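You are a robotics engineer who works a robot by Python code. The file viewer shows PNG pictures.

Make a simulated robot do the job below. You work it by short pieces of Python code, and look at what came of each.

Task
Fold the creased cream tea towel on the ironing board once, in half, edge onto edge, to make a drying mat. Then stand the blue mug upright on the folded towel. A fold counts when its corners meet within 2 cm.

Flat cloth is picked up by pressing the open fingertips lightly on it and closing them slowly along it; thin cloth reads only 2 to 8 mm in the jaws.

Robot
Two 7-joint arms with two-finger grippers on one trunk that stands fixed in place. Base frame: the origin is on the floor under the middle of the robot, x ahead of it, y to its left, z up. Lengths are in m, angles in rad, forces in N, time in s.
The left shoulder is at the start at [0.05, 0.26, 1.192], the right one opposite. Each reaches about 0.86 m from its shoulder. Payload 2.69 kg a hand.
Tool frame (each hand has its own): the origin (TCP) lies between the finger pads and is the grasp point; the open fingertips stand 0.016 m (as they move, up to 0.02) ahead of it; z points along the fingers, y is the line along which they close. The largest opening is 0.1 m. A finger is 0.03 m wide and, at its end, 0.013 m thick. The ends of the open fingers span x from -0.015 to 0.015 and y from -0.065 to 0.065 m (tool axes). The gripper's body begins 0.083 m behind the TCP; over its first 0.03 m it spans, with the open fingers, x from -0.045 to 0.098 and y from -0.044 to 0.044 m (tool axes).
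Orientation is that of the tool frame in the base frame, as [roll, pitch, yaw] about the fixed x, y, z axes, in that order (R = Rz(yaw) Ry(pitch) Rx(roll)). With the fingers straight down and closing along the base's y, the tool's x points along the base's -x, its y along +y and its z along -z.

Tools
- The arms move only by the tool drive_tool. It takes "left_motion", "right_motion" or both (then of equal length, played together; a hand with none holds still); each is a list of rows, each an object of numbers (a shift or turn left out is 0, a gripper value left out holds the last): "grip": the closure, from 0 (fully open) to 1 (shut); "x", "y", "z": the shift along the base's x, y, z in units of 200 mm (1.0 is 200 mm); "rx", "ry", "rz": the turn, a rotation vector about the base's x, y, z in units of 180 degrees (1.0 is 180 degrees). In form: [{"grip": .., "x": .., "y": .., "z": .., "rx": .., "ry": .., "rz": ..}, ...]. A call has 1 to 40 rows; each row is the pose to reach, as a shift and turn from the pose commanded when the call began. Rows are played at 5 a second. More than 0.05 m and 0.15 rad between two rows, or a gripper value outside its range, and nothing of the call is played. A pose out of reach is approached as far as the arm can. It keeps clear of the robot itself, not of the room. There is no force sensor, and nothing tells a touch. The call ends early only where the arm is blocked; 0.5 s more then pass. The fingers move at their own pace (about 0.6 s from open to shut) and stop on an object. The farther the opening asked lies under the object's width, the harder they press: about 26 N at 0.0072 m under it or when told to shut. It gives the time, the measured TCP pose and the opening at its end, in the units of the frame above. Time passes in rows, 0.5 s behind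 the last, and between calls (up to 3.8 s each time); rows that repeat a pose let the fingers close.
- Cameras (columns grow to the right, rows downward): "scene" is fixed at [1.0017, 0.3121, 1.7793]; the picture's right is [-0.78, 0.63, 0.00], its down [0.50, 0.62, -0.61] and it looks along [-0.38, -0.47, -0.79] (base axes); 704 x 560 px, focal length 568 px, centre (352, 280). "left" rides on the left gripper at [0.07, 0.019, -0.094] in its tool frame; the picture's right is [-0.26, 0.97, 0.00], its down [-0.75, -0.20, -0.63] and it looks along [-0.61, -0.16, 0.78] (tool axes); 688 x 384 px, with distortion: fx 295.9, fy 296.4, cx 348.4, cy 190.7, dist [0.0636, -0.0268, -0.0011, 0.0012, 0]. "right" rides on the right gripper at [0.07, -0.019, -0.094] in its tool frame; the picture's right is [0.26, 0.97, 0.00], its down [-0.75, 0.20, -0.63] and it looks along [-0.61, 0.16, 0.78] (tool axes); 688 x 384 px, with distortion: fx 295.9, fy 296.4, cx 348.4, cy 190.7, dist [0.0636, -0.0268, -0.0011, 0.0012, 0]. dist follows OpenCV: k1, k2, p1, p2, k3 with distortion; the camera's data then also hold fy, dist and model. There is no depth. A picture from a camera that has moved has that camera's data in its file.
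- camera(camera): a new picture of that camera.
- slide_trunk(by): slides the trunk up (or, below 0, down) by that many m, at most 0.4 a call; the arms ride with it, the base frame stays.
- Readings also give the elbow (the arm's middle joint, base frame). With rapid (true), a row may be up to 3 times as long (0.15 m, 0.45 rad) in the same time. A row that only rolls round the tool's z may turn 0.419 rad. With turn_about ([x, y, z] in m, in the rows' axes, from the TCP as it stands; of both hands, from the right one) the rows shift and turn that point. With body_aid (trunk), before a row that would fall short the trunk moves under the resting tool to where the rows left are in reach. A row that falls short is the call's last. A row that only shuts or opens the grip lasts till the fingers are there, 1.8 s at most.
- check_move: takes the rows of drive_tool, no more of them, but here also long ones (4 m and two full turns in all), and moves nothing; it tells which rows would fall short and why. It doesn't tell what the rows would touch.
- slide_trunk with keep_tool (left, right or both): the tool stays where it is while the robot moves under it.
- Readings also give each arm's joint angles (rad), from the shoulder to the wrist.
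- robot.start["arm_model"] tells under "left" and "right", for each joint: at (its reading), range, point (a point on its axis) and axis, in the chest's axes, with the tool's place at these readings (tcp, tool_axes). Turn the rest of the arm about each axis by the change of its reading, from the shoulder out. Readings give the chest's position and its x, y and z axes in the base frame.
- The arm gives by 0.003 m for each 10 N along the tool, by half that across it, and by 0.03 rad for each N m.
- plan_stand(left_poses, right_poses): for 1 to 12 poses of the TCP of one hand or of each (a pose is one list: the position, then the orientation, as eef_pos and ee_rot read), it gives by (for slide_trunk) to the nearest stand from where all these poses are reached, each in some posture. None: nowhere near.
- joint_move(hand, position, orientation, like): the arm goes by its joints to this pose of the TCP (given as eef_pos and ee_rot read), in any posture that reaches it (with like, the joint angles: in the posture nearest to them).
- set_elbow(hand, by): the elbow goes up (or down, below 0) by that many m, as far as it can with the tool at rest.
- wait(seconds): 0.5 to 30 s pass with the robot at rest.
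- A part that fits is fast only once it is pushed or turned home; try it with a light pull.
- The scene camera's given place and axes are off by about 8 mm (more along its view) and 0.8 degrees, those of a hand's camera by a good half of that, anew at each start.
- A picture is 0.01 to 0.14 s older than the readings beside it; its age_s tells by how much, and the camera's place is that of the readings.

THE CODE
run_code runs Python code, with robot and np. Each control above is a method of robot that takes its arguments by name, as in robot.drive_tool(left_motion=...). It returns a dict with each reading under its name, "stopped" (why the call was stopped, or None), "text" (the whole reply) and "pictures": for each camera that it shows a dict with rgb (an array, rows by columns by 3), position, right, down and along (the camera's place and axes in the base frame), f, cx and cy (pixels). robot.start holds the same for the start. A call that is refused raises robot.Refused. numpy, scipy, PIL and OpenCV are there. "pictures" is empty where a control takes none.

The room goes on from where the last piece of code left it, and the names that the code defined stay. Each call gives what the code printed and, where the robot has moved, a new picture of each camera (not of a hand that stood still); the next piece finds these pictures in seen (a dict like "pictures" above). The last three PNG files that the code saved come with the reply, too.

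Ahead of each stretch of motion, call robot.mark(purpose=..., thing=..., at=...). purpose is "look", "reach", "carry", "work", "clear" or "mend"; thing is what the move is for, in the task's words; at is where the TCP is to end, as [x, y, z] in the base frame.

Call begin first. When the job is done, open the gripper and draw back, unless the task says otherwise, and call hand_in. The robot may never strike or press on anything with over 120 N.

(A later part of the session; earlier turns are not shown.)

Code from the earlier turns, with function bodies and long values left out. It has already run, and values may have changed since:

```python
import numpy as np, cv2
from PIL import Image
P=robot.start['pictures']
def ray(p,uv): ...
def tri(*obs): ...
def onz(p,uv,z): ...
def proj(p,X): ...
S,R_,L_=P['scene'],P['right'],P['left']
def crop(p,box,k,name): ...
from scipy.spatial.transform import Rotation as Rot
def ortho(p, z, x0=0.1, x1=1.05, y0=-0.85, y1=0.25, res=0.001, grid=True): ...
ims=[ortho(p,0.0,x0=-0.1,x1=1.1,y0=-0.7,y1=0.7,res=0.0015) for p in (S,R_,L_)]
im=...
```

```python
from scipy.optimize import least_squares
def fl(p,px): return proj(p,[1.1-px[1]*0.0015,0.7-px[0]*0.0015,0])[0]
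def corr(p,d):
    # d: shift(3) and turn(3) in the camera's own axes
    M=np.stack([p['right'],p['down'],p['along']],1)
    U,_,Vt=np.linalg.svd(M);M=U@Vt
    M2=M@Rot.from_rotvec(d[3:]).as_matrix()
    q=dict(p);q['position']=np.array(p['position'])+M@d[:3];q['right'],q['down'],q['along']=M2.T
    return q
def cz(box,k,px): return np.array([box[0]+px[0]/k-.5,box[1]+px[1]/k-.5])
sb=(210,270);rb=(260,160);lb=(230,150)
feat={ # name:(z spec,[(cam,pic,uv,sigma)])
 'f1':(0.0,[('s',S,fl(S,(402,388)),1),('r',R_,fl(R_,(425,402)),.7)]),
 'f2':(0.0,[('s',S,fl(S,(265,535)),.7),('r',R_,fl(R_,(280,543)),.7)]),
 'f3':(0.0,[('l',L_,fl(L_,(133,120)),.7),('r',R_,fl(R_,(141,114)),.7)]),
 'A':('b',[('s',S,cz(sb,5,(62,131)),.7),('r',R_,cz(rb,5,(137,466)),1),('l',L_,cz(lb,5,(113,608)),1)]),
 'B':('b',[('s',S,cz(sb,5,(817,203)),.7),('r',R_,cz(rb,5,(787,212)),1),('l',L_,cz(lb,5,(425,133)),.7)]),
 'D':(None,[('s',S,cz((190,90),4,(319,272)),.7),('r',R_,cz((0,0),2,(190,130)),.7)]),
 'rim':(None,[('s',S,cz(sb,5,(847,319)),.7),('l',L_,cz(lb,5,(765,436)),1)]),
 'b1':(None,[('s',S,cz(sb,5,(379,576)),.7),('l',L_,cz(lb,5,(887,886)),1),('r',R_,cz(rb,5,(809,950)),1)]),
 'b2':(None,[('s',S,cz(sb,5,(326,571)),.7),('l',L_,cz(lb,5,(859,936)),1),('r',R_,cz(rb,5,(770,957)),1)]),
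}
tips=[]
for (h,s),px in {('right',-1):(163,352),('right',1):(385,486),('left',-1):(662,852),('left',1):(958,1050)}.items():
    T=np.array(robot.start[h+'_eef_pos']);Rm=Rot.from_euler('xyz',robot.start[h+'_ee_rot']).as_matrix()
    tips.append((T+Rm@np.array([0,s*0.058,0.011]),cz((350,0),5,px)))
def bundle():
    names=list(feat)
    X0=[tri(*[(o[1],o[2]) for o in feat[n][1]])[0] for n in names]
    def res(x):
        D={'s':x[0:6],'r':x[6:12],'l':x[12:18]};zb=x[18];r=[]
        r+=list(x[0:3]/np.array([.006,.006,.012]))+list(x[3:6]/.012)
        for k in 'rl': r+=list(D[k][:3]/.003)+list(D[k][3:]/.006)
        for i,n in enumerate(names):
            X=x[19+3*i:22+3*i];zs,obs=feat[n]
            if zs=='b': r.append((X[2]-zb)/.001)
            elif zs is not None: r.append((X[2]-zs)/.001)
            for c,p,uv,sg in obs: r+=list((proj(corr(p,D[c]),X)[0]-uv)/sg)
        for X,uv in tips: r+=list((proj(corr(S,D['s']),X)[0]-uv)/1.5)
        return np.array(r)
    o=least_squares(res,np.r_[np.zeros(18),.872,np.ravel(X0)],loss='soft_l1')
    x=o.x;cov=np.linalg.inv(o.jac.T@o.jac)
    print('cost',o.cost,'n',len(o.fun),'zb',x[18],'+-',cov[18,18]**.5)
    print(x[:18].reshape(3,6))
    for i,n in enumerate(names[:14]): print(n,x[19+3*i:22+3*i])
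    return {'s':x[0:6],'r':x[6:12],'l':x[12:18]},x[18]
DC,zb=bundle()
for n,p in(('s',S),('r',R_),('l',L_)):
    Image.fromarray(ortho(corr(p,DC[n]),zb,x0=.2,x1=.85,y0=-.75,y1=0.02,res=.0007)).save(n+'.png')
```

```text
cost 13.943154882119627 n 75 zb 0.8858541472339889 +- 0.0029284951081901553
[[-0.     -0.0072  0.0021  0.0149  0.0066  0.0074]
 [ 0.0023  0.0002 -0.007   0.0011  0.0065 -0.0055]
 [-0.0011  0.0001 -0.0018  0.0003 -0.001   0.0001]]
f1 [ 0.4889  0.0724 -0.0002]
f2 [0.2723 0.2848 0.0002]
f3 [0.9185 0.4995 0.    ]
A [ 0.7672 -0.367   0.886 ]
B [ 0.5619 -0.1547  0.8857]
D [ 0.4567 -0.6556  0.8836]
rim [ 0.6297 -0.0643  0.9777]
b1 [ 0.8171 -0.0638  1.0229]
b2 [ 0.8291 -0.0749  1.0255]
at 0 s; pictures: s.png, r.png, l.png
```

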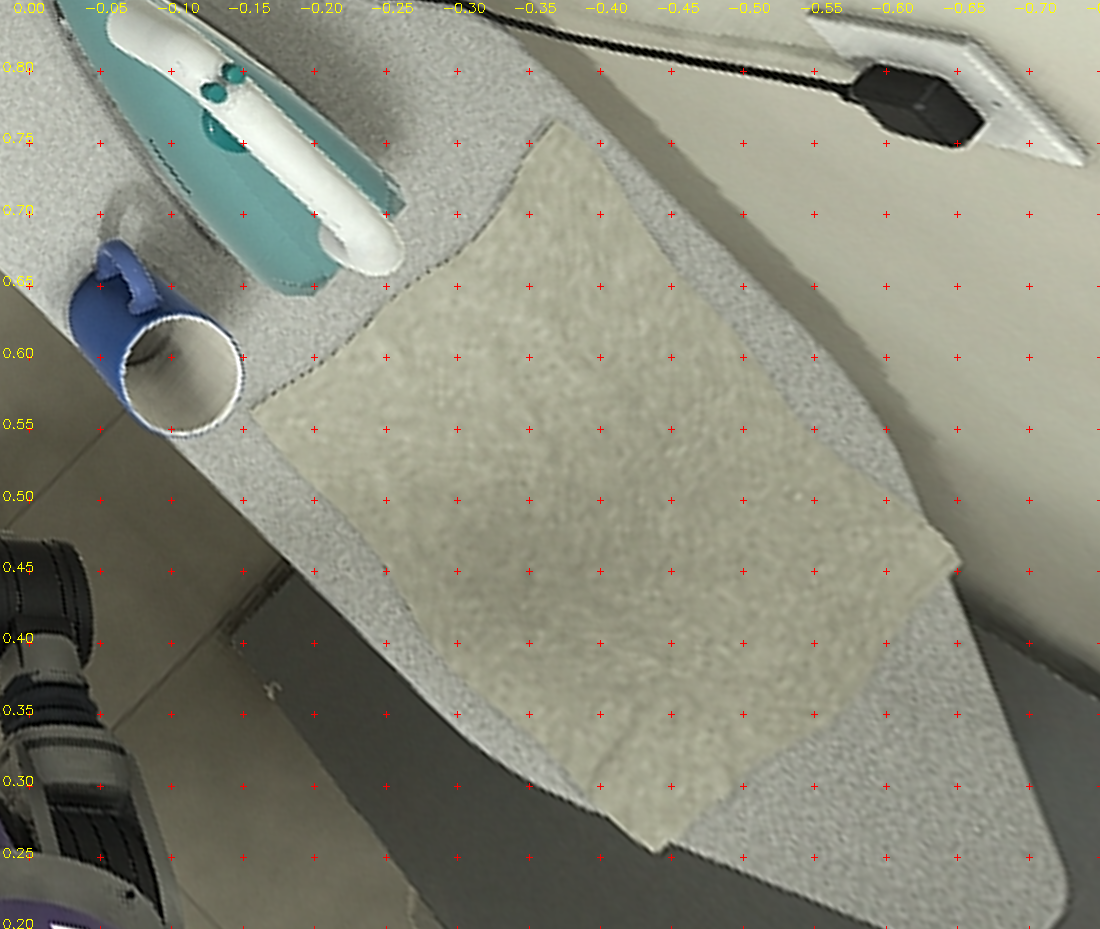

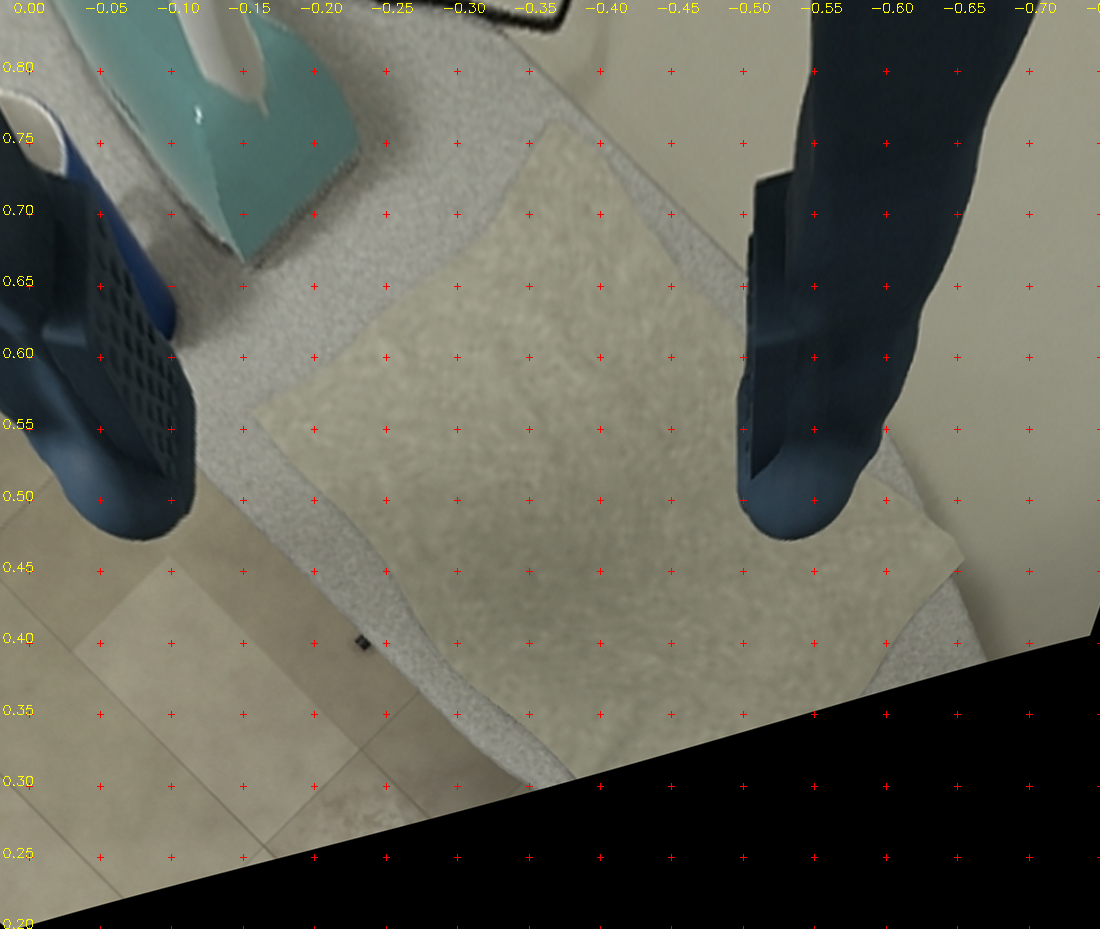

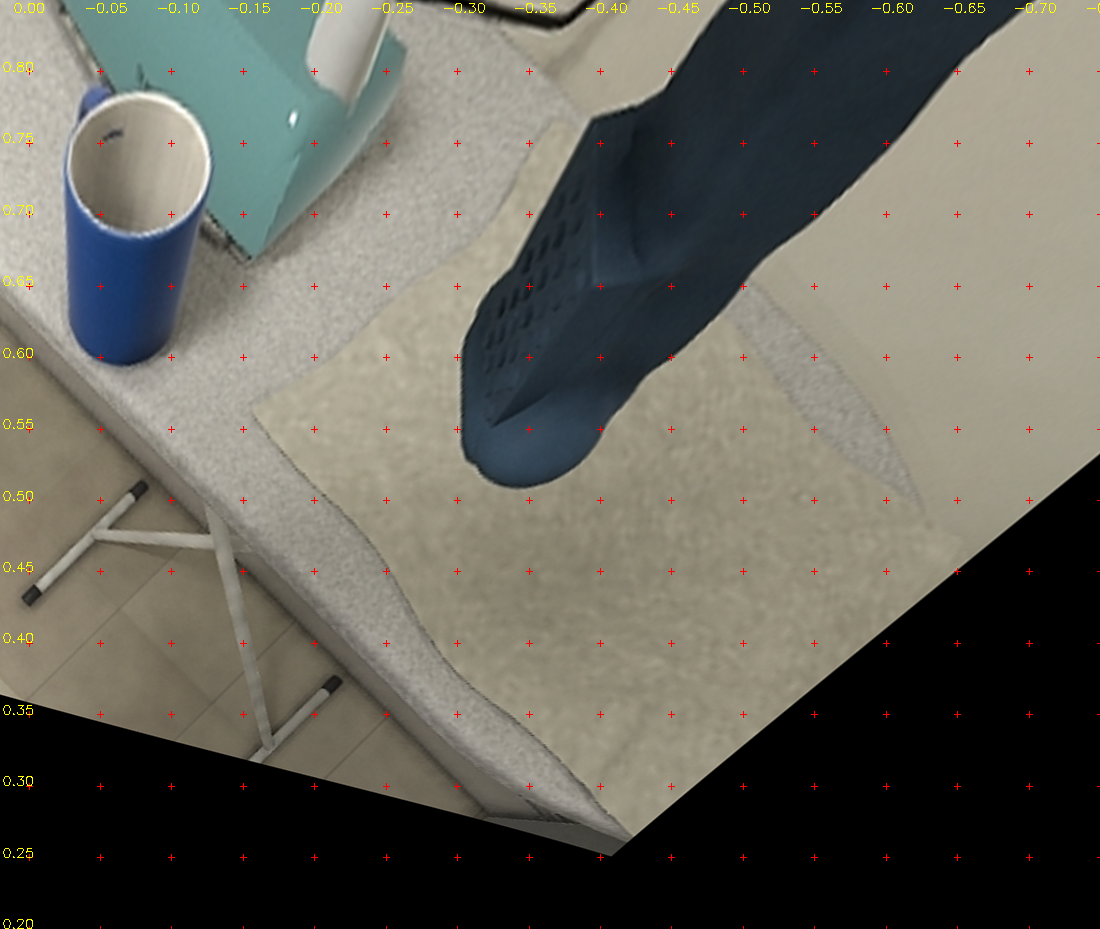

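```python
Sc=corr(S,DC['s']);Rc=corr(R_,DC['r']);Lc=corr(L_,DC['l'])
A=np.array([.767,-.367]);B=np.array([.562,-.155]);C=onz(Sc,(392.3,167.3),zb)[:2];Dd=np.array([.455,-.654])
O=(A+B+C+Dd)/4;u2=(A+B-C-Dd);u2/=np.linalg.norm(u2)
U=np.r_[u2,0];V=np.array([-u2[1],u2[0],0]);Z=np.array([0,0,1.])
def W(u,v,z): return np.r_[O,0]+u*U+v*V+z*Z
def uv(X): X=np.r_[X[:2]-O,X[2] if len(X)>2 else 0];return np.array([X@U,X@V,X[2]])
print(O,U,[uv(x) for x in(A,B,C,Dd)])
def ori(th,yaw=0,lean=0):
    th=np.radians(th);z=-np.cos(th)*Z-np.sin(th)*V;x=-np.cos(th)*V+np.sin(th)*Z
    return Rot.from_rotvec(np.radians(yaw)*Z)*Rot.from_rotvec(np.radians(lean)*V)*Rot.from_matrix(np.stack([x,np.cross(z,x),z],1))
def pose(X,R): return [float(a) for a in np.r_[X,R.as_euler('xyz')]]
for th in(30,40,50,60):
    out=[]
    for uu,zz in((.175,.9),(.2,1.19),(.2,1.08),(.1,1.0),(.08,.905),(.06,.905),(.04,.905),(.02,.905)):
        out.append(robot.plan_stand(left_poses=[pose(W(uu,.13,zz),ori(th))])['by'])
    print('L',th,out)
for th in(20,30,40):
    out=[]
    for uu,zz in((.18,.9),(.2,1.19),(.24,1.15),(.2,1.08),(.04,.905)):
        out.append(robot.plan_stand(right_poses=[pose(W(uu,-.13,zz),ori(th))])['by'])
    print('R',th,out)
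crop(R_,(200,320,300,384),10,'r.png');crop(S,(110,170,200,280),9,'s.png')
```

```text
[ 0.5093 -0.4034] [0.7369 0.676  0.    ] [array([ 0.2145, -0.1474,  0.    ]), array([0.2068, 0.1474, 0.    ]), array([-0.2119,  0.148 ,  0.    ]), array([-0.2094, -0.148 ,  0.    ])]
L 30 [-0.1, 0.0, 0.0, 0.0, -0.1, -0.1, -0.1, None]
L 40 [-0.1, 0.0, 0.0, 0.0, -0.1, -0.1, -0.1, -0.1]
L 50 [-0.1, 0.0, 0.0, 0.0, -0.1, -0.1, -0.1, -0.1]
L 60 [-0.1, 0.0, 0.0, 0.0, 0.0, -0.1, -0.1, -0.1]
R 20 [None, None, None, None, -0.1]
R 30 [-0.1, None, None, None, -0.1]
R 40 [-0.1, None, None, 0.0, 0.0]
at 0 s; pictures: scene, r.png, s.png
```

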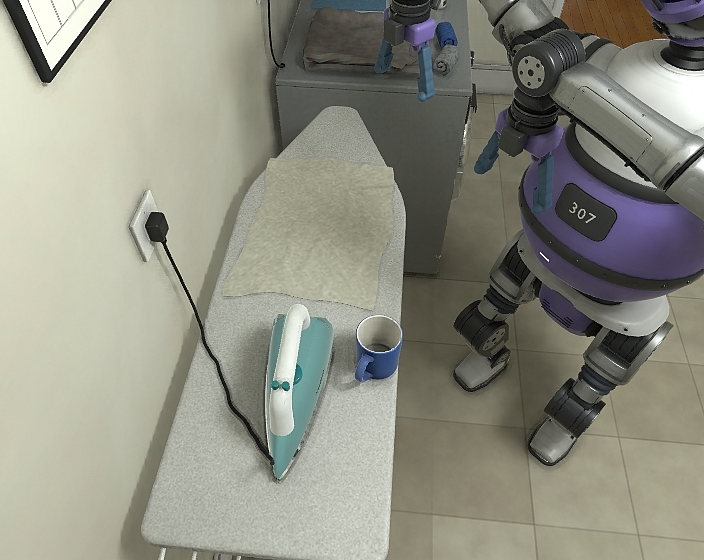

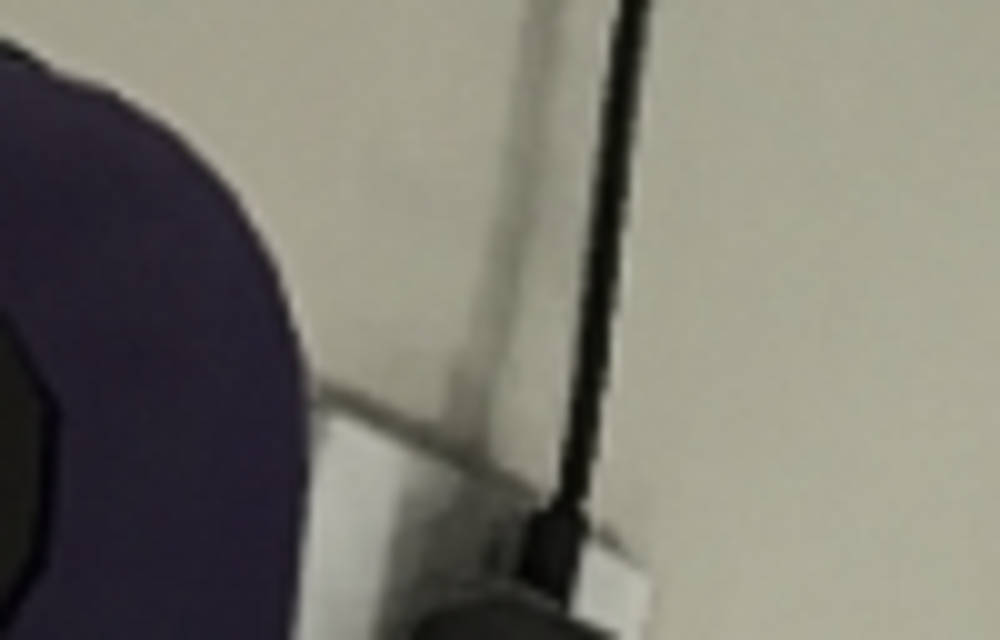

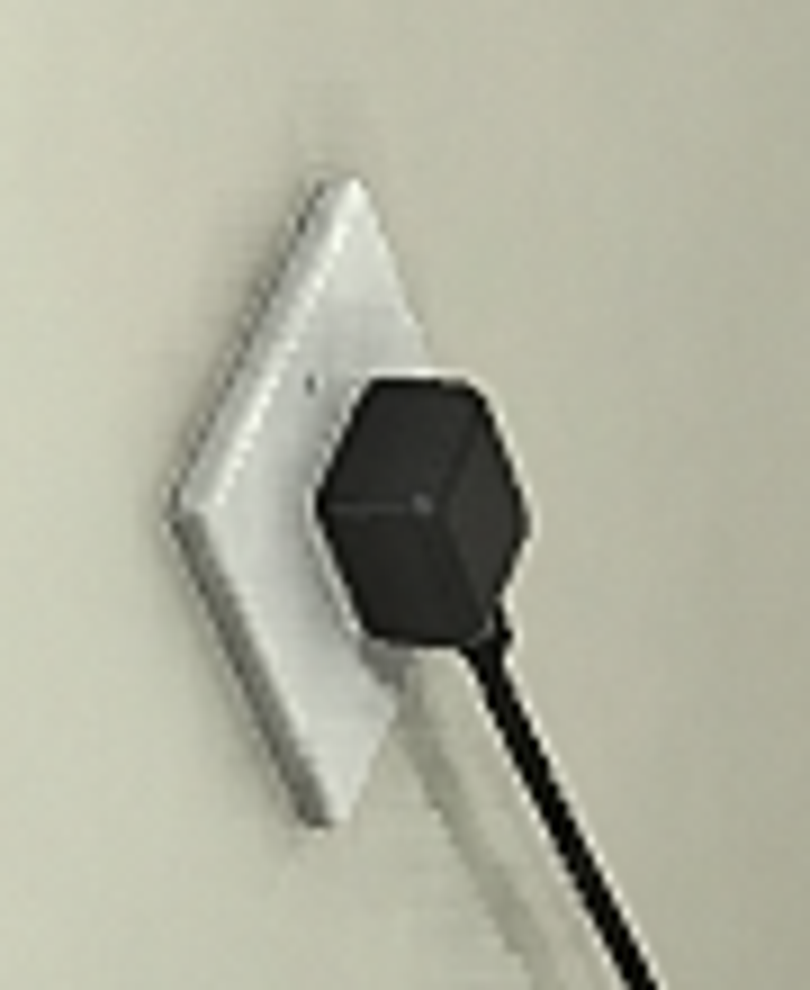

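```python
X,e=tri((Sc,cz((110,170),9,(487,655))),(Rc,cz((200,320),10,(560,510))));print('plug',X,uv(X),e)
X,e=tri((Sc,cz((110,170),9,(340,825))),(Rc,cz((200,320),10,(650,575))));print('plate',X,uv(X),e)
AM=robot.start['arm_model']
def fk(h,q,cz_=1.1926):
    m=AM[h];R=np.eye(3);t=np.zeros(3);pts=[]
    for i in range(7):
        a=np.array(m['axis'][i]);a=a/np.linalg.norm(a);p=np.array(m['point'][i]);pts.append(R@p+t+[0,0,cz_])
        Ri=Rot.from_rotvec(a*(q[i]-m['at'][i])).as_matrix()
        t=t+R@(p-Ri@p);R=R@Ri
    return R@np.array(m['tcp'])+t+[0,0,cz_],R@np.array(m['tool_axes']).T,pts
def ik(h,X,R,q0,cz_=1.1926,w=0.002):
    rg=np.array(AM[h]['range']);q0=np.clip(q0,rg[:,0]+.03,rg[:,1]-.03)
    def f(q):
        p,M,_=fk(h,q,cz_)
        return np.r_[p-X,.2*(Rot.from_matrix(M)*R.inv()).as_rotvec(),w*(q-q0)]
    o=least_squares(f,q0,bounds=(rg[:,0]+.02,rg[:,1]-.02))
    return o.x,np.linalg.norm(o.fun[:6])
for h in('left','right'):
    q=np.array(AM[h]['at']);q[3]=.25;_,_,pts=fk(h,q);print(h,'max wrist',np.linalg.norm(pts[5]-pts[1]))
for cz_ in(1.19,1.13,1.09):
  for h,ths,vv in(('left',(35,45),.13),('right',(35,45,50),-.13)):
    for th in ths:
        q=np.array(AM[h]['at']);q[6]=0.7;out=[]
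        for uu,zz in((.18,.9),(.19,1.18),(.21,1.08),(.1,1.0),(.05,.905),(.02,.905)):
            q,e=ik(h,W(uu,vv,zz),ori(th),q,cz_);out.append('%.3f/q2 %.2f/q4 %.2f'%(e,q[1],q[3]))
        print(cz_,h,th,out)
```

```text
plug [ 0.8341 -0.3749  1.0858] [ 0.2586 -0.1986  1.0858] [0.0008, 0.0008]
plate [ 0.873  -0.3577  1.0816] [ 0.2989 -0.2122  1.0816] [0.0002, 0.0002]
left max wrist 0.6499266208394378
right max wrist 0.6498988225000443
1.19 left 35 ['0.000/q2 -0.14/q4 1.14', '0.000/q2 -0.13/q4 1.07', '0.000/q2 -0.07/q4 1.17', '0.000/q2 -0.24/q4 1.24', '0.000/q2 -0.37/q4 1.15', '0.005/q2 -0.38/q4 1.16']
1.19 left 45 ['0.000/q2 -0.06/q4 1.26', '0.000/q2 -0.04/q4 1.27', '0.000/q2 0.01/q4 1.34', '0.000/q2 -0.16/q4 1.38', '0.000/q2 -0.28/q4 1.28', '0.000/q2 -0.34/q4 1.25']
1.19 right 35 ['0.092/q2 2.55/q4 1.40', '0.042/q2 2.55/q4 1.09', '0.058/q2 2.55/q4 1.21', '0.001/q2 2.55/q4 1.27', '0.011/q2 2.55/q4 1.41', '0.000/q2 2.52/q4 1.44']
1.19 right 45 ['0.095/q2 2.55/q4 1.46', '0.034/q2 2.55/q4 1.18', '0.055/q2 2.55/q4 1.29', '0.001/q2 2.55/q4 1.37', '0.016/q2 2.55/q4 1.51', '0.001/q2 2.55/q4 1.52']
1.19 right 50 ['0.098/q2 2.55/q4 1.49', '0.032/q2 2.55/q4 1.22', '0.055/q2 2.55/q4 1.32', '0.003/q2 2.55/q4 1.43', '0.021/q2 2.55/q4 1.55', '0.007/q2 2.55/q4 1.57']
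1.13 left 35 ['0.000/q2 -0.12/q4 1.20', '0.000/q2 -0.18/q4 0.93', '0.000/q2 -0.09/q4 1.11', '0.000/q2 -0.24/q4 1.24', '0.000/q2 -0.35/q4 1.21', '0.004/q2 -0.38/q4 1.21']
1.13 left 45 ['0.000/q2 -0.04/q4 1.33', '0.000/q2 -0.08/q4 1.16', '0.000/q2 0.00/q4 1.30', '0.000/q2 -0.16/q4 1.39', '0.000/q2 -0.27/q4 1.34', '0.000/q2 -0.34/q4 1.32']
1.13 right 35 ['0.066/q2 2.55/q4 1.34', '0.049/q2 2.55/q4 1.05', '0.054/q2 2.55/q4 1.15', '0.000/q2 2.46/q4 1.26', '0.000/q2 2.41/q4 1.41', '0.000/q2 2.33/q4 1.49']
1.13 right 45 ['0.068/q2 2.55/q4 1.41', '0.040/q2 2.55/q4 1.13', '0.049/q2 2.55/q4 1.23', '0.000/q2 2.45/q4 1.38', '0.000/q2 2.43/q4 1.50', '0.000/q2 2.35/q4 1.58']
1.13 right 50 ['0.070/q2 2.55/q4 1.44', '0.036/q2 2.55/q4 1.16', '0.047/q2 2.55/q4 1.26', '0.000/q2 2.45/q4 1.43', '0.000/q2 2.45/q4 1.54', '0.000/q2 2.38/q4 1.62']
1.09 left 35 ['0.000/q2 -0.11/q4 1.21', '0.000/q2 -0.23/q4 0.80', '0.000/q2 -0.11/q4 1.05', '0.000/q2 -0.24/q4 1.21', '0.000/q2 -0.34/q4 1.22', '0.004/q2 -0.38/q4 1.22']
1.09 left 45 ['0.000/q2 -0.03/q4 1.36', '0.000/q2 -0.11/q4 1.07', '0.000/q2 -0.01/q4 1.25', '0.000/q2 -0.17/q4 1.38', '0.000/q2 -0.27/q4 1.37', '0.000/q2 -0.34/q4 1.34']
1.09 right 35 ['0.053/q2 2.55/q4 1.29', '0.058/q2 2.55/q4 1.03', '0.055/q2 2.55/q4 1.11', '0.000/q2 2.44/q4 1.23', '0.000/q2 2.34/q4 1.42', '0.000/q2 2.25/q4 1.50']
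1.09 right 45 ['0.053/q2 2.55/q4 1.37', '0.047/q2 2.55/q4 1.10', '0.048/q2 2.55/q4 1.19', '0.000/q2 2.42/q4 1.36', '0.000/q2 2.34/q4 1.53', '0.000/q2 2.25/q4 1.60']
1.09 right 50 ['0.055/q2 2.55/q4 1.41', '0.042/q2 2.55/q4 1.14', '0.046/q2 2.55/q4 1.23', '0.000/q2 2.41/q4 1.42', '0.000/q2 2.35/q4 1.57', '0.000/q2 2.26/q4 1.64']
at 0 s; pictures: none, as the robot has not moved
```

```python
rng=np.random.default_rng(0)
q0r=np.array(AM['right']['at']);q0l=np.array(AM['left']['at'])
hovR=W(.18,-.11,.97);hovL=W(.175,.14,.97)
rg=np.array(AM['right']['range']);sols=[]
for i in range(80):
    q,e=ik('right',hovR,ori(42),rng.uniform(rg[:,0],rg[:,1]),w=0.0005)
    if e<5e-4: sols.append(q)
sols.sort(key=lambda q:np.abs(q-q0r).max())
for q in sols[:40:2]: print(q.round(2),fk('right',q)[2][3].round(2))
for th in(38,42,45,50):
    print(th,[robot.plan_stand(right_poses=[pose(W(uu,-.125,zz),ori(th))])['by'] for uu,zz in((.18,.97),(.18,.9),(.19,1.18),(.2,1.15),(.21,1.08),(.04,.905))])
```

```text
[ 1.84 -0.36  2.43  1.08 -2.84 -0.46 -2.28] [ 0.36 -0.16  1.26]
[ 1.83 -0.38  2.38  1.08 -2.75 -0.47 -2.33] [ 0.35 -0.15  1.26]
[ 1.07 -0.38  0.76  1.08  1.98  1.15  0.44] [ 0.33 -0.15  1.06]
[ 1.07 -0.38  0.76  1.08  1.98  1.15  0.44] [ 0.33 -0.15  1.06]
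[ 1.07 -0.38  0.76  1.08  1.98  1.15  0.44] [ 0.33 -0.15  1.06]
[ 1.05 -0.36  0.7   1.08  2.03  1.18  0.46] [ 0.33 -0.16  1.05]
[ 1.87  0.34 -2.5   1.08  1.43 -0.97 -1.43] [ 0.36 -0.36  1.27]
[ 1.   -0.29  0.54  1.08  2.15  1.25  0.5 ] [ 0.33 -0.18  1.03]
[ 1.11  0.42 -0.85  1.08  0.25 -1.53 -1.93] [ 0.33 -0.38  1.07]
[ 0.99  0.28 -0.5   1.08 -0.05 -1.55 -2.12] [ 0.33 -0.34  1.03]
[ 1.83 -0.38  2.38  1.08  0.39  0.47  0.81] [ 0.36 -0.15  1.26]
[ 1.83 -0.38  2.38  1.08  0.39  0.47  0.81] [ 0.35 -0.15  1.26]
[ 1.83 -0.38  2.38  1.08  0.39  0.47  0.81] [ 0.35 -0.15  1.26]
[ 1.13  0.44 -0.91  1.08 -2.84  1.52  1.23] [ 0.33 -0.39  1.07]
[ 1.13  0.44 -0.91  1.08 -2.84  1.52  1.23] [ 0.33 -0.39  1.07]
[ 0.93  0.14 -0.23  1.08  2.84  1.52  0.87] [ 0.32 -0.3   1.01]
[ 0.93  0.14 -0.23  1.08  2.84  1.52  0.87] [ 0.32 -0.3   1.01]
[ 1.32  0.52 -1.31  1.08 -2.55  1.44  1.4 ] [ 0.34 -0.41  1.12]
[ 1.61  0.51 -1.9   1.08 -2.15  1.25  1.59] [ 0.35 -0.4   1.2 ]
[ 1.65  0.5  -1.97  1.08 -2.1   1.22  1.61] [ 0.35 -0.4   1.21]
38 [0.0, -0.1, 0.0, 0.0, 0.0, 0.0]
42 [0.0, -0.1, 0.0, 0.0, 0.0, 0.0]
45 [0.0, -0.1, 0.0, 0.0, 0.0, 0.0]
50 [-0.1, -0.1, 0.0, 0.0, 0.0, 0.0]
at 0 s; pictures: scene
```

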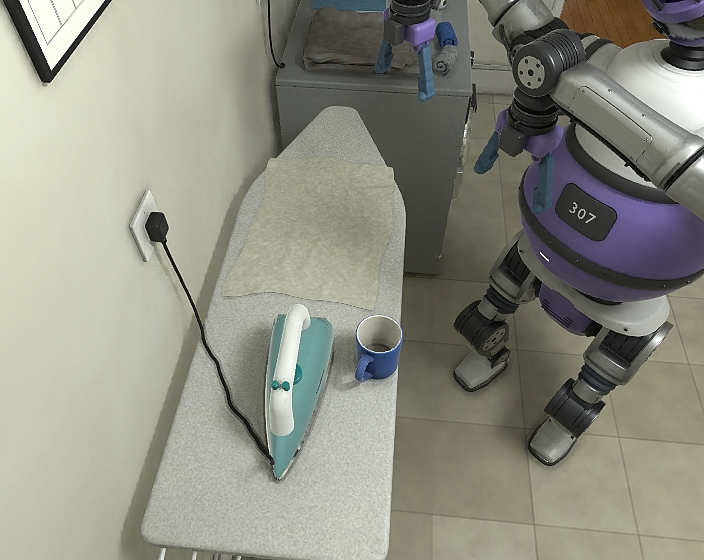

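```python
cur={h:(np.array(robot.start[h+'_eef_pos']),Rot.from_euler('xyz',robot.start[h+'_ee_rot'])) for h in('left','right')}
def rows(h,path,base=None):
    X0,R0=base or cur[h];out=[]
    for X,R,g in path:
        d=(X-X0)/.2;r=(R*R0.inv()).as_rotvec()/np.pi
        row=dict(x=float(d[0]),y=float(d[1]),z=float(d[2]),rx=float(r[0]),ry=float(r[1]),rz=float(r[2]))
        if g is not None: row['grip']=float(g)
        out.append(row)
    return out
def ease(n): t=np.arange(1,n+1)/n; return .5*t+.5*(t*t*(3-2*t))
def approach(h,X1,th,turn,n,g0=0,g1=.45,zlag=2):
    X0,R0=cur[h];path=[]
    for s in ease(n):
        X=X0+(X1-X0)*s;X[2]=X0[2]+(X1[2]-X0[2])*s**zlag
        R=Rot.from_rotvec(-np.radians(th)*s*U)*Rot.from_rotvec(np.radians(turn)*s*Z)*R0
        path.append((X,R,g0+(g1-g0)*s))
    print('end err',(path[-1][1]*ori(th).inv()).magnitude())
    return path
ang=np.degrees(np.arctan2(U[1],U[0]))
pR=approach('right',hovR,42,ang+90-360,36);pL=approach('left',hovL,42,ang+90,36)
print(robot.check_move(right_motion=rows('right',pR))['text'])
print(robot.check_move(left_motion=rows('left',pL))['text'])
for like in([1.32,.52,-1.31,1.08,-2.55,1.44,1.4],[1.32,.52,-1.31,1.08,.59,-1.44,-1.74]):
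    q,e=ik('right',hovR,ori(42),np.array(like));print(q)
    for s in np.linspace(0,1,9):
        p,M,pts=fk('right',q0r+(q-q0r)*s);print('  ',uv(p),uv(pts[5]),pts[3])
```

```text
end err 0.0013046552218465427
end err 0.0026248181806501746
right hand would fall short: row 27, 28, 29, 30, 31, 32, 33, 34, 35, 36 (row 27: joint 1, 2 at its end (1 is at the shoulder); short by 0.009 m and 3.176 rad; another posture of the arm reaches the last pose; with body_aid the robot looks for a place from which the rows are in reach)
every row is in reach
[ 1.3171  0.52   -1.3084  1.0817 -2.548   1.4398  1.4042]
   [-0.1016  0.1612  1.1952] [-0.1016  0.1612  1.4002] [ 0.0751 -0.548   1.353 ]
   [-0.1219  0.0764  1.1797] [-0.1559  0.0845  1.3817] [ 0.0569 -0.5747  1.2938]
   [-0.1388  0.0051  1.136 ] [-0.1915  0.0197  1.3336] [ 0.0595 -0.5883  1.2304]
   [-0.1351 -0.0471  1.0718] [-0.1931 -0.0294  1.2676] [ 0.083  -0.5882  1.1709]
   [-0.1033 -0.0793  1.0033] [-0.1558 -0.0593  1.2005] [ 0.1243 -0.5745  1.1229]
   [-0.0471 -0.0952  0.9475] [-0.0858 -0.0674  1.1469] [ 0.1779 -0.5479  1.0922]
   [ 0.024  -0.102   0.9178] [ 0.0033 -0.0532  1.1158] [ 0.2365 -0.5097  1.0823]
   [ 0.1014 -0.1065  0.9232] [ 0.096  -0.0196  1.1087] [ 0.2922 -0.462   1.0935]
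   [ 0.18 -0.11  0.97] [0.18   0.0272 1.1223] [ 0.3378 -0.4071  1.1233]
[ 1.3168  0.5199 -1.3081  1.0822  0.5934 -1.44   -1.7371]
   [-0.1016  0.1612  1.1952] [-0.1016  0.1612  1.4002] [ 0.0751 -0.548   1.353 ]
   [-0.0399  0.1328  1.2198] [-0.1559  0.0845  1.3817] [ 0.0569 -0.5747  1.2938]
   [-0.0008  0.0603  1.2702] [-0.1915  0.0197  1.3336] [ 0.0595 -0.5883  1.2304]
   [ 0.0097 -0.0461  1.2928] [-0.1931 -0.0294  1.2677] [ 0.083  -0.5882  1.1709]
   [ 0.0193 -0.1515  1.2542] [-0.1558 -0.0594  1.2005] [ 0.1243 -0.5745  1.1229]
   [ 0.0539 -0.2164  1.1651] [-0.0858 -0.0675  1.147 ] [ 0.1779 -0.5479  1.0922]
   [ 0.1092 -0.2211  1.0647] [ 0.0033 -0.0532  1.1159] [ 0.2365 -0.5097  1.0823]
   [ 0.1583 -0.1762  0.992 ] [ 0.096  -0.0196  1.1087] [ 0.2922 -0.462   1.0935]
   [ 0.18 -0.11  0.97] [0.18   0.0272 1.1223] [ 0.3378 -0.4071  1.1232]
at 0 s; pictures: scene
```

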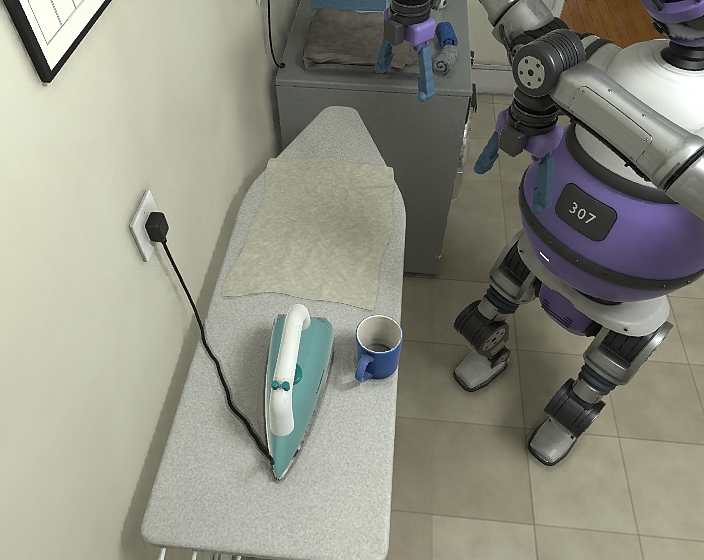

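```python
hp=np.array([[x,y,.02] for x in(-.015,.015) for y in(-.065,.065)]+[[x,y,z] for x in(-.045,.098) for y in(-.05,.05) for z in(-.083,-.125)])
for hov in(W(.17,-.10,1.0),W(.17,-.10,1.03)):
  for like in([1.32,.52,-1.31,1.08,-2.55,1.44,1.4],[1.61,.51,-1.9,1.08,-2.15,1.25,1.59],[1.85,.35,-2.4,1.08,-1.75,1.0,1.7]):
    q,e=ik('right',hov,ori(42),np.array(like));mn=[]
    for s in np.linspace(0,1,41):
        p,M,pts=fk('right',q0r+(q-q0r)*s);G=np.array([uv(p+M@a) for a in hp]);mn.append([G[:,2].min(),G[:,1].min(),G[:,0].max()])
    mn=np.array(mn);print(q.round(2),'minz %.3f minv %.3f maxu %.3f'%(mn[:,0].min(),mn[:,1].min(),mn[:,2].max()),pts[3])
    out=[]
    for uu,zz in((.18,.9),(.19,1.05),(.19,1.18),(.21,1.08),(.1,1.0),(.03,.905)):
        q,e=ik('right',W(uu,-.13,zz),ori(42),q);out.append((round(e,4),q.round(2).tolist()))
    if hov[2]>1.02: print(*out,sep='\n')
```

```text
[ 1.35  0.57 -1.29  1.19 -2.53  1.52  1.41] minz 0.915 minv -0.176 maxu 0.235 [ 0.3325 -0.4215  1.134 ]
[ 1.67  0.56 -1.89  1.19 -2.14  1.31  1.6 ] minz 0.896 minv -0.137 maxu 0.235 [ 0.3384 -0.42    1.216 ]
[ 1.93  0.41 -2.43  1.19 -1.77  1.05  1.72] minz 0.850 minv -0.125 maxu 0.235 [ 0.3436 -0.3792  1.2871]
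[ 1.39  0.57 -1.28  1.2  -2.51  1.56  1.38] minz 0.938 minv -0.176 maxu 0.235 [ 0.3345 -0.4222  1.147 ]
(np.float64(0.0), [1.24, 0.46, -1.33, 0.89, -2.58, 1.26, 1.41])
(np.float64(0.0), [1.45, 0.47, -1.27, 0.96, -2.5, 1.49, 1.27])
(np.float64(0.0), [1.67, 0.41, -1.24, 0.83, -2.45, 1.61, 1.1])
(np.float64(0.0), [1.52, 0.39, -1.27, 0.83, -2.49, 1.49, 1.21])
(np.float64(0.0), [1.32, 0.77, -1.28, 1.34, -2.49, 1.48, 1.37])
(np.float64(0.0), [1.13, 0.94, -1.33, 1.47, -2.55, 1.31, 1.5])
[ 1.72  0.57 -1.88  1.2  -2.11  1.35  1.57] minz 0.916 minv -0.138 maxu 0.235 [ 0.336  -0.4217  1.2294]
(np.float64(0.0), [1.48, 0.44, -1.92, 0.89, -2.18, 1.11, 1.59])
(np.float64(0.0), [1.71, 0.47, -1.85, 0.96, -2.07, 1.31, 1.43])
(np.float64(0.0), [1.89, 0.42, -1.79, 0.83, -1.99, 1.45, 1.23])
(np.float64(0.0), [1.74, 0.39, -1.82, 0.83, -2.04, 1.33, 1.35])
(np.float64(0.0), [1.69, 0.77, -1.89, 1.34, -2.18, 1.28, 1.57])
(np.float64(0.0), [1.56, 0.92, -1.97, 1.47, -2.34, 1.14, 1.71])
[ 1.98  0.42 -2.42  1.2  -1.74  1.09  1.67] minz 0.871 minv -0.125 maxu 0.235 [ 0.3374 -0.3819  1.3014]
(np.float64(0.0), [1.67, 0.32, -2.44, 0.89, -1.78, 0.91, 1.69])
(np.float64(0.0), [1.92, 0.36, -2.36, 0.96, -1.67, 1.09, 1.5])
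(np.float64(0.0), [2.07, 0.33, -2.29, 0.83, -1.57, 1.26, 1.27])
(np.float64(0.0), [1.91, 0.3, -2.32, 0.83, -1.62, 1.14, 1.4])
(np.float64(0.0), [1.99, 0.61, -2.45, 1.34, -1.88, 1.02, 1.71])
(np.float64(0.0), [1.88, 0.75, -2.53, 1.47, -2.13, 0.91, 1.92])
at 0 s; pictures: none, as the robot has not moved
```

```python
hovR=W(.17,-.10,1.03)
q,e=ik('right',hovR,ori(42),np.array([1.45,.57,-1.42,1.2,-2.42,1.5,1.43]));print(q)
cmd={}
robot.mark(purpose='reach',thing='cream tea towel',at=[float(a) for a in W(.18,-.13,.905)])
p_=pose(hovR,ori(42))
r=robot.joint_move(hand='right',position=p_[:3],orientation=p_[3:],like=[float(a) for a in q])
print(r['text'])
cur['right']=(hovR,ori(42))
last=r
```

```text
[ 1.4658  0.585  -1.4141  1.1974 -2.4138  1.5215  1.4266]
clock: 4.9
left_eef_pos: [0.3736, -0.0471, 1.1767]
left_ee_rot: [-3.141, 0.002, 3.14]
left_width: 0.0997
left_joint angles: [1.97, 0.082, -1.417, 1.581, -1.166, 1.74, -1.578]
left_elbow: [0.3536, 0.2666, 1.3205]
right_eef_pos: [0.7027, -0.363, 1.0294]
right_ee_rot: [3.133, -0.731, -0.82]
right_width: 0.1
right_joint angles: [1.461, 0.581, -1.396, 1.194, -2.423, 1.532, 1.412]
right_elbow: [0.336, -0.4258, 1.162]
trunk travel left (down, up): [-0.25, 0.073]
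chest position: [-0.0007, -0.0011, 1.1895]
chest axes: [[1.0, 0.0001, 0.0], [-0.0001, 1.0, 0.0001], [0.0, -0.0001, 1.0]]
at 5 s; pictures: scene, right
```

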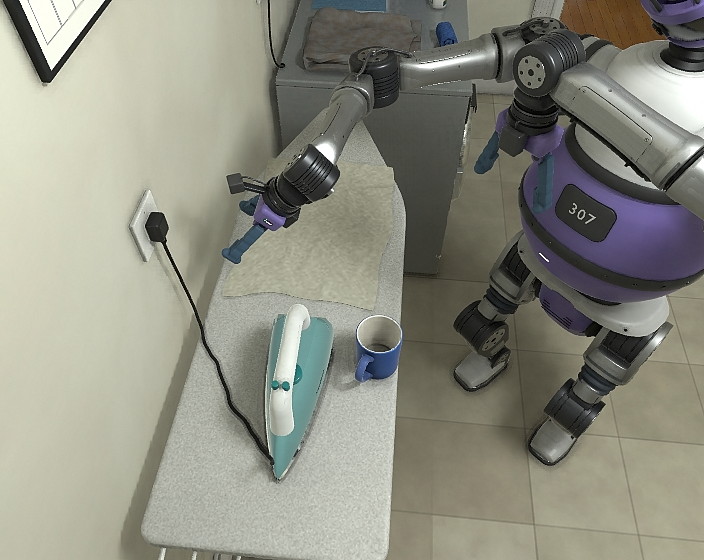

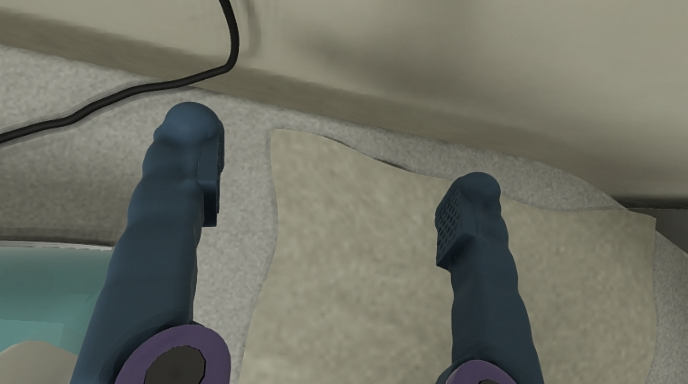

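```python
R1=seen['right'];S1=seen['scene'];st1=r
crop(R1,(240,100,440,260),6,'r.png');crop(R1,(560,160,688,290),8,'l.png');crop(S1,(205,140,345,310),7,'s.png')
T=np.array(r['right_eef_pos']);Rm=Rot.from_euler('xyz',r['right_ee_rot']).as_matrix()
for s in(-1,1):
    q=proj(Sc,T+Rm@np.array([0,s*0.058,0.011]))[0];print((q-np.array([205,140])+.5)*7)
print(proj(corr(R1,DC['r']),[np.r_[A,zb],np.r_[Dd,zb]]))
```

```text
[167.5609 836.7064]
[281.6236 508.5305]
[[277.8787 130.3141]
 [663.3495 221.5525]]
at 5 s; pictures: r.png, l.png, s.png
```

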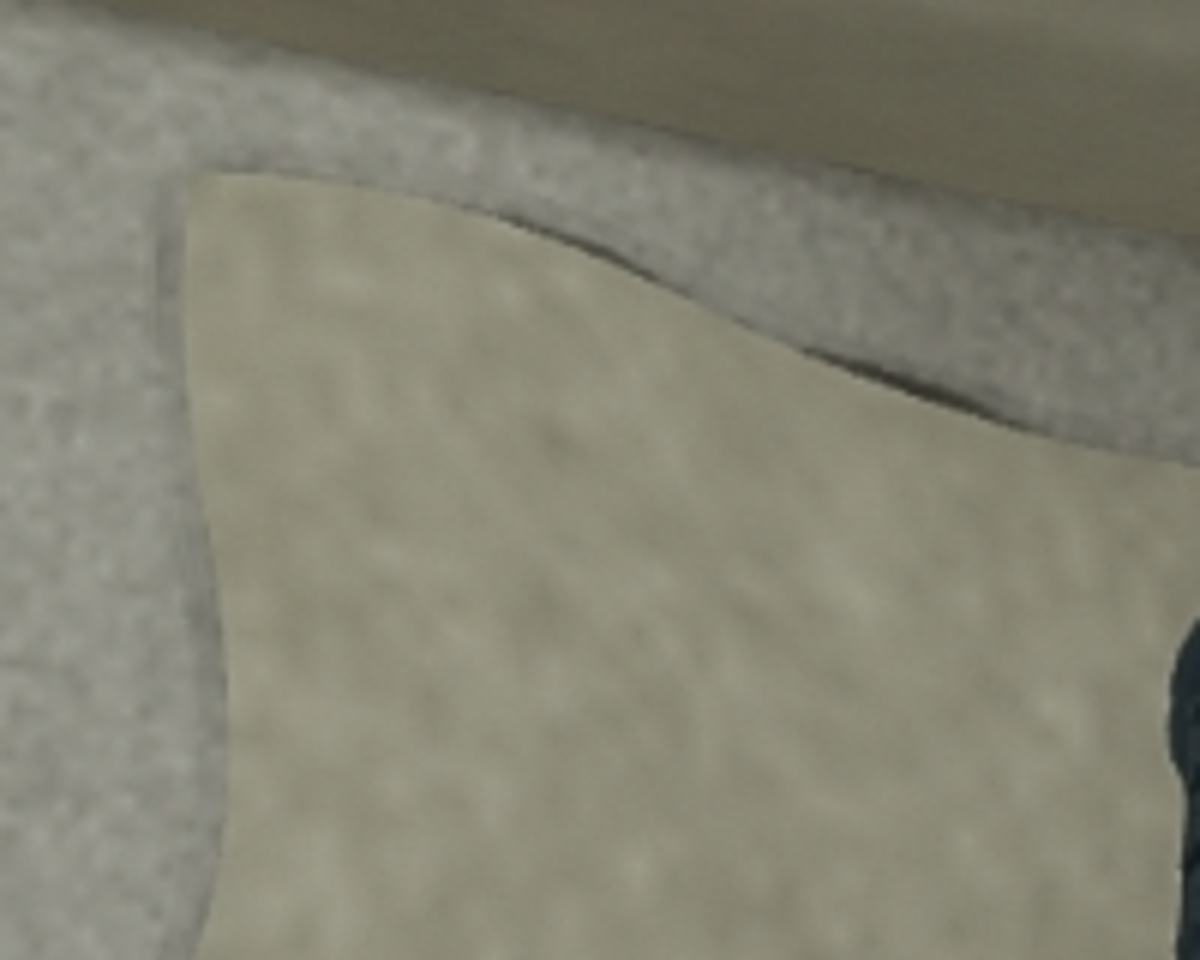

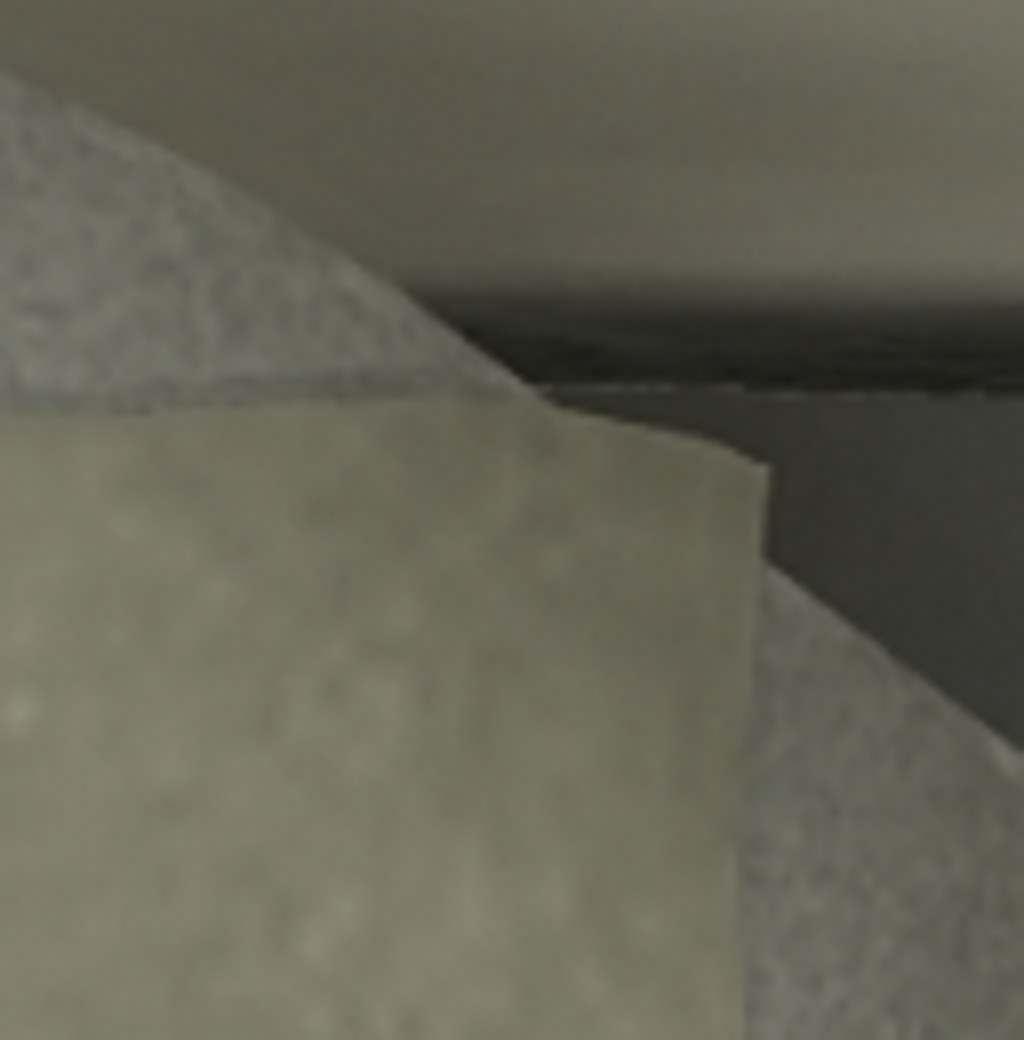

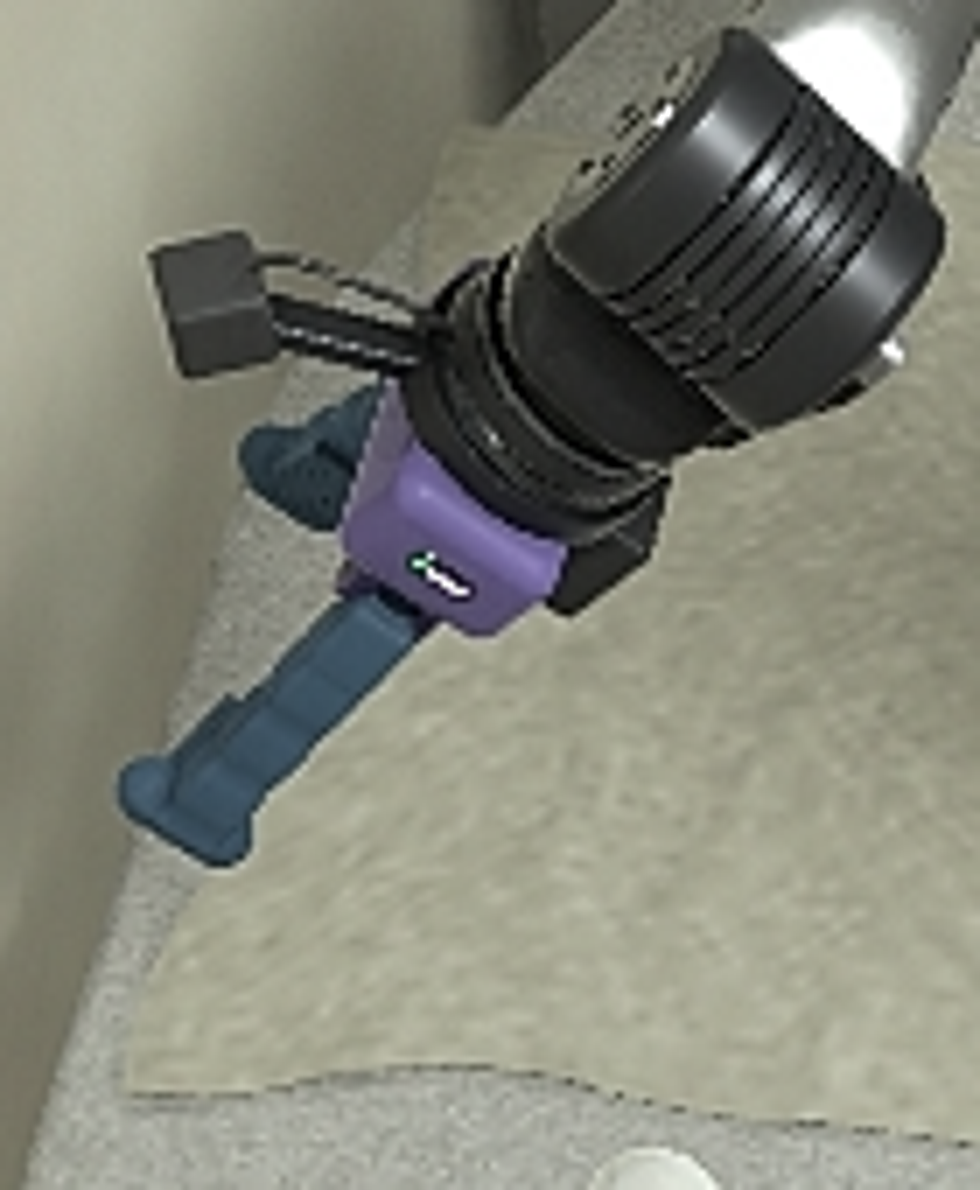

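```python
feat['A'][1].append(('r',R1,cz((240,100),6,(188,172)),.7))
feat['D'][1].append(('r',R1,cz((560,160),8,(770,465)),1.2))
tips.append((T+Rm@np.array([0,-0.058,0.0095]),cz((205,140),7,(184,814))))
def gray(im):
    g=cv2.cvtColor(im,cv2.COLOR_RGB2GRAY).astype(np.float32)
    return cv2.GaussianBlur(g,(0,0),1.6)-cv2.GaussianBlur(g,(0,0),9)
def match(views,pts,z,tag,half=22,srch=12,thr=.62):
    box=dict(x0=.2,x1=.9,y0=-.75,y1=0.05,res=.001,grid=False)
    cs=[corr(p,DC[c]) for c,p in views];Os=[ortho(p,z,**box) for p in cs];G=[gray(o) for o in Os];n=0
    for k,X in enumerate(pts):
        i=int(round((.9-X[0])/.001));j=int(round((.05-X[1])/.001));X=np.array([.9-i*.001,.05-j*.001,z])
        ok=lambda o,m:(lambda a:a.size>0 and a.min()>55 and (a[...,0].astype(int)-a[...,2]).min()>-12)(o[i-m:i+m+1,j-m:j+m+1])
        if not ok(Os[0],half): continue
        obs=[(views[0][0],views[0][1],proj(cs[0],X)[0],.6)]
        for m in range(1,len(views)):
            if not ok(Os[m],half+srch): continue
            c=cv2.matchTemplate(G[m][i-half-srch:i+half+srch+1,j-half-srch:j+half+srch+1],G[0][i-half:i+half+1,j-half:j+half+1],cv2.TM_CCOEFF_NORMED)
            a,b=np.unravel_index(c.argmax(),c.shape)
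            if c.max()<thr or min(a,b)==0 or max(a,b)==2*srch: continue
            da=.5*(c[a-1,b]-c[a+1,b])/(c[a-1,b]-2*c[a,b]+c[a+1,b]);db=.5*(c[a,b-1]-c[a,b+1])/(c[a,b-1]-2*c[a,b]+c[a,b+1])
            obs.append((views[m][0],views[m][1],proj(cs[m],X-np.array([a+da-srch,b+db-srch,0])*.001)[0],.6))
        if len(obs)>1: feat[tag+str(k)]=('b',obs);n+=1
    print(tag,n)
pts=[W(a,b,0) for a in np.arange(-.16,.19,.065) for b in np.arange(-.09,.11,.06)]
match([('r',R_),('r',R1),('s',S),('l',L_)],pts,.882,'t')
print([ (n,len(feat[n][1])) for n in feat if n[0]=='t'])
DC,zb=bundle()
```

```text
t 19
[('t0', 4), ('t1', 3), ('t6', 3), ('t7', 3), ('t9', 3), ('t10', 3), ('t11', 3), ('t12', 2), ('t13', 2), ('t14', 2), ('t15', 3), ('t16', 3), ('t17', 3), ('t18', 2), ('t19', 3), ('t20', 3), ('t21', 3), ('t22', 3), ('t23', 3)]
cost 19.857747095179842 n 208 zb 0.8837384702656583 +- 0.0016261666951639577
[[ 0.001  -0.006  -0.002   0.0139  0.0062  0.0032]
 [ 0.0044  0.0007 -0.0064  0.0006  0.0086 -0.005 ]
 [-0.0005 -0.0014  0.0006 -0.0006  0.0041  0.    ]]
f1 [ 0.4887  0.0777 -0.0002]
f2 [0.2712 0.2896 0.0002]
f3 [0.9192 0.5063 0.    ]
A [ 0.77   -0.3649  0.8838]
B [ 0.5626 -0.1518  0.8841]
D [ 0.4583 -0.6539  0.882 ]
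rim [ 0.6299 -0.0619  0.9763]
b1 [ 0.8183 -0.0606  1.0225]
b2 [ 0.8303 -0.0716  1.0249]
t0 [ 0.4515 -0.5738  0.8834]
t1 [ 0.4116 -0.5298  0.8835]
t6 [ 0.4184 -0.4414  0.8838]
t7 [ 0.3775 -0.3978  0.884 ]
t9 [ 0.506  -0.4422  0.8836]
at 5 s; pictures: none, as the robot has not moved
```

```python
def omap(p,c,z,u0=-.26,u1=.34,v0=-.22,v1=.24,res=.0005,g=.05):
    # right = +u, up = +v
    p=corr(p,DC[c]);us=np.arange(u0,u1,res);vs=np.arange(v1,v0,-res);UU,VV=np.meshgrid(us,vs)
    pts=W(0,0,z)+UU.reshape(-1,1)*U+VV.reshape(-1,1)*V-p['position']
    c=np.stack([pts@p['right'],pts@p['down'],pts@p['along']],1)
    x=c[:,0]/c[:,2];y=c[:,1]/c[:,2];r2=x*x+y*y;bad=(c[:,2]<0.01)|(r2>2.2)
    if 'dist' in p:
        k1,k2,p1,p2,k3=p['dist'];f=1+k1*r2+k2*r2*r2
        x,y=x*f+2*p1*x*y+p2*(r2+2*x*x),y*f+p1*(r2+2*y*y)+2*p2*x*y
    a=x*p['f']+p['cx'];b=y*p.get('fy',p['f'])+p['cy'];a[bad]=-100
    im=cv2.remap(p['rgb'],a.reshape(UU.shape).astype(np.float32),b.reshape(UU.shape).astype(np.float32),cv2.INTER_CUBIC)
    for gu in np.arange(np.ceil(u0/g)*g,u1,g):
        cv2.putText(im,'%.2f'%gu,(int((gu-u0)/res)-15,12),0,.45,(255,255,0),1)
        for gv in np.arange(np.ceil(v0/g)*g,v1,g):
            cv2.drawMarker(im,(int(round((gu-u0)/res)),int(round((v1-gv)/res))),(255,0,0),cv2.MARKER_CROSS,7,1)
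    for gv in np.arange(np.ceil(v0/g)*g,v1,g): cv2.putText(im,'%.2f'%gv,(2,int((v1-gv)/res)+4),0,.45,(255,255,0),1)
    return im
def save(im,n): Image.fromarray(im).save(n+'.png')
save(omap(S,'s',zb),'s');save(omap(R1,'r',zb),'r')
```

```text
at 5 s; pictures: s.png, r.png
```

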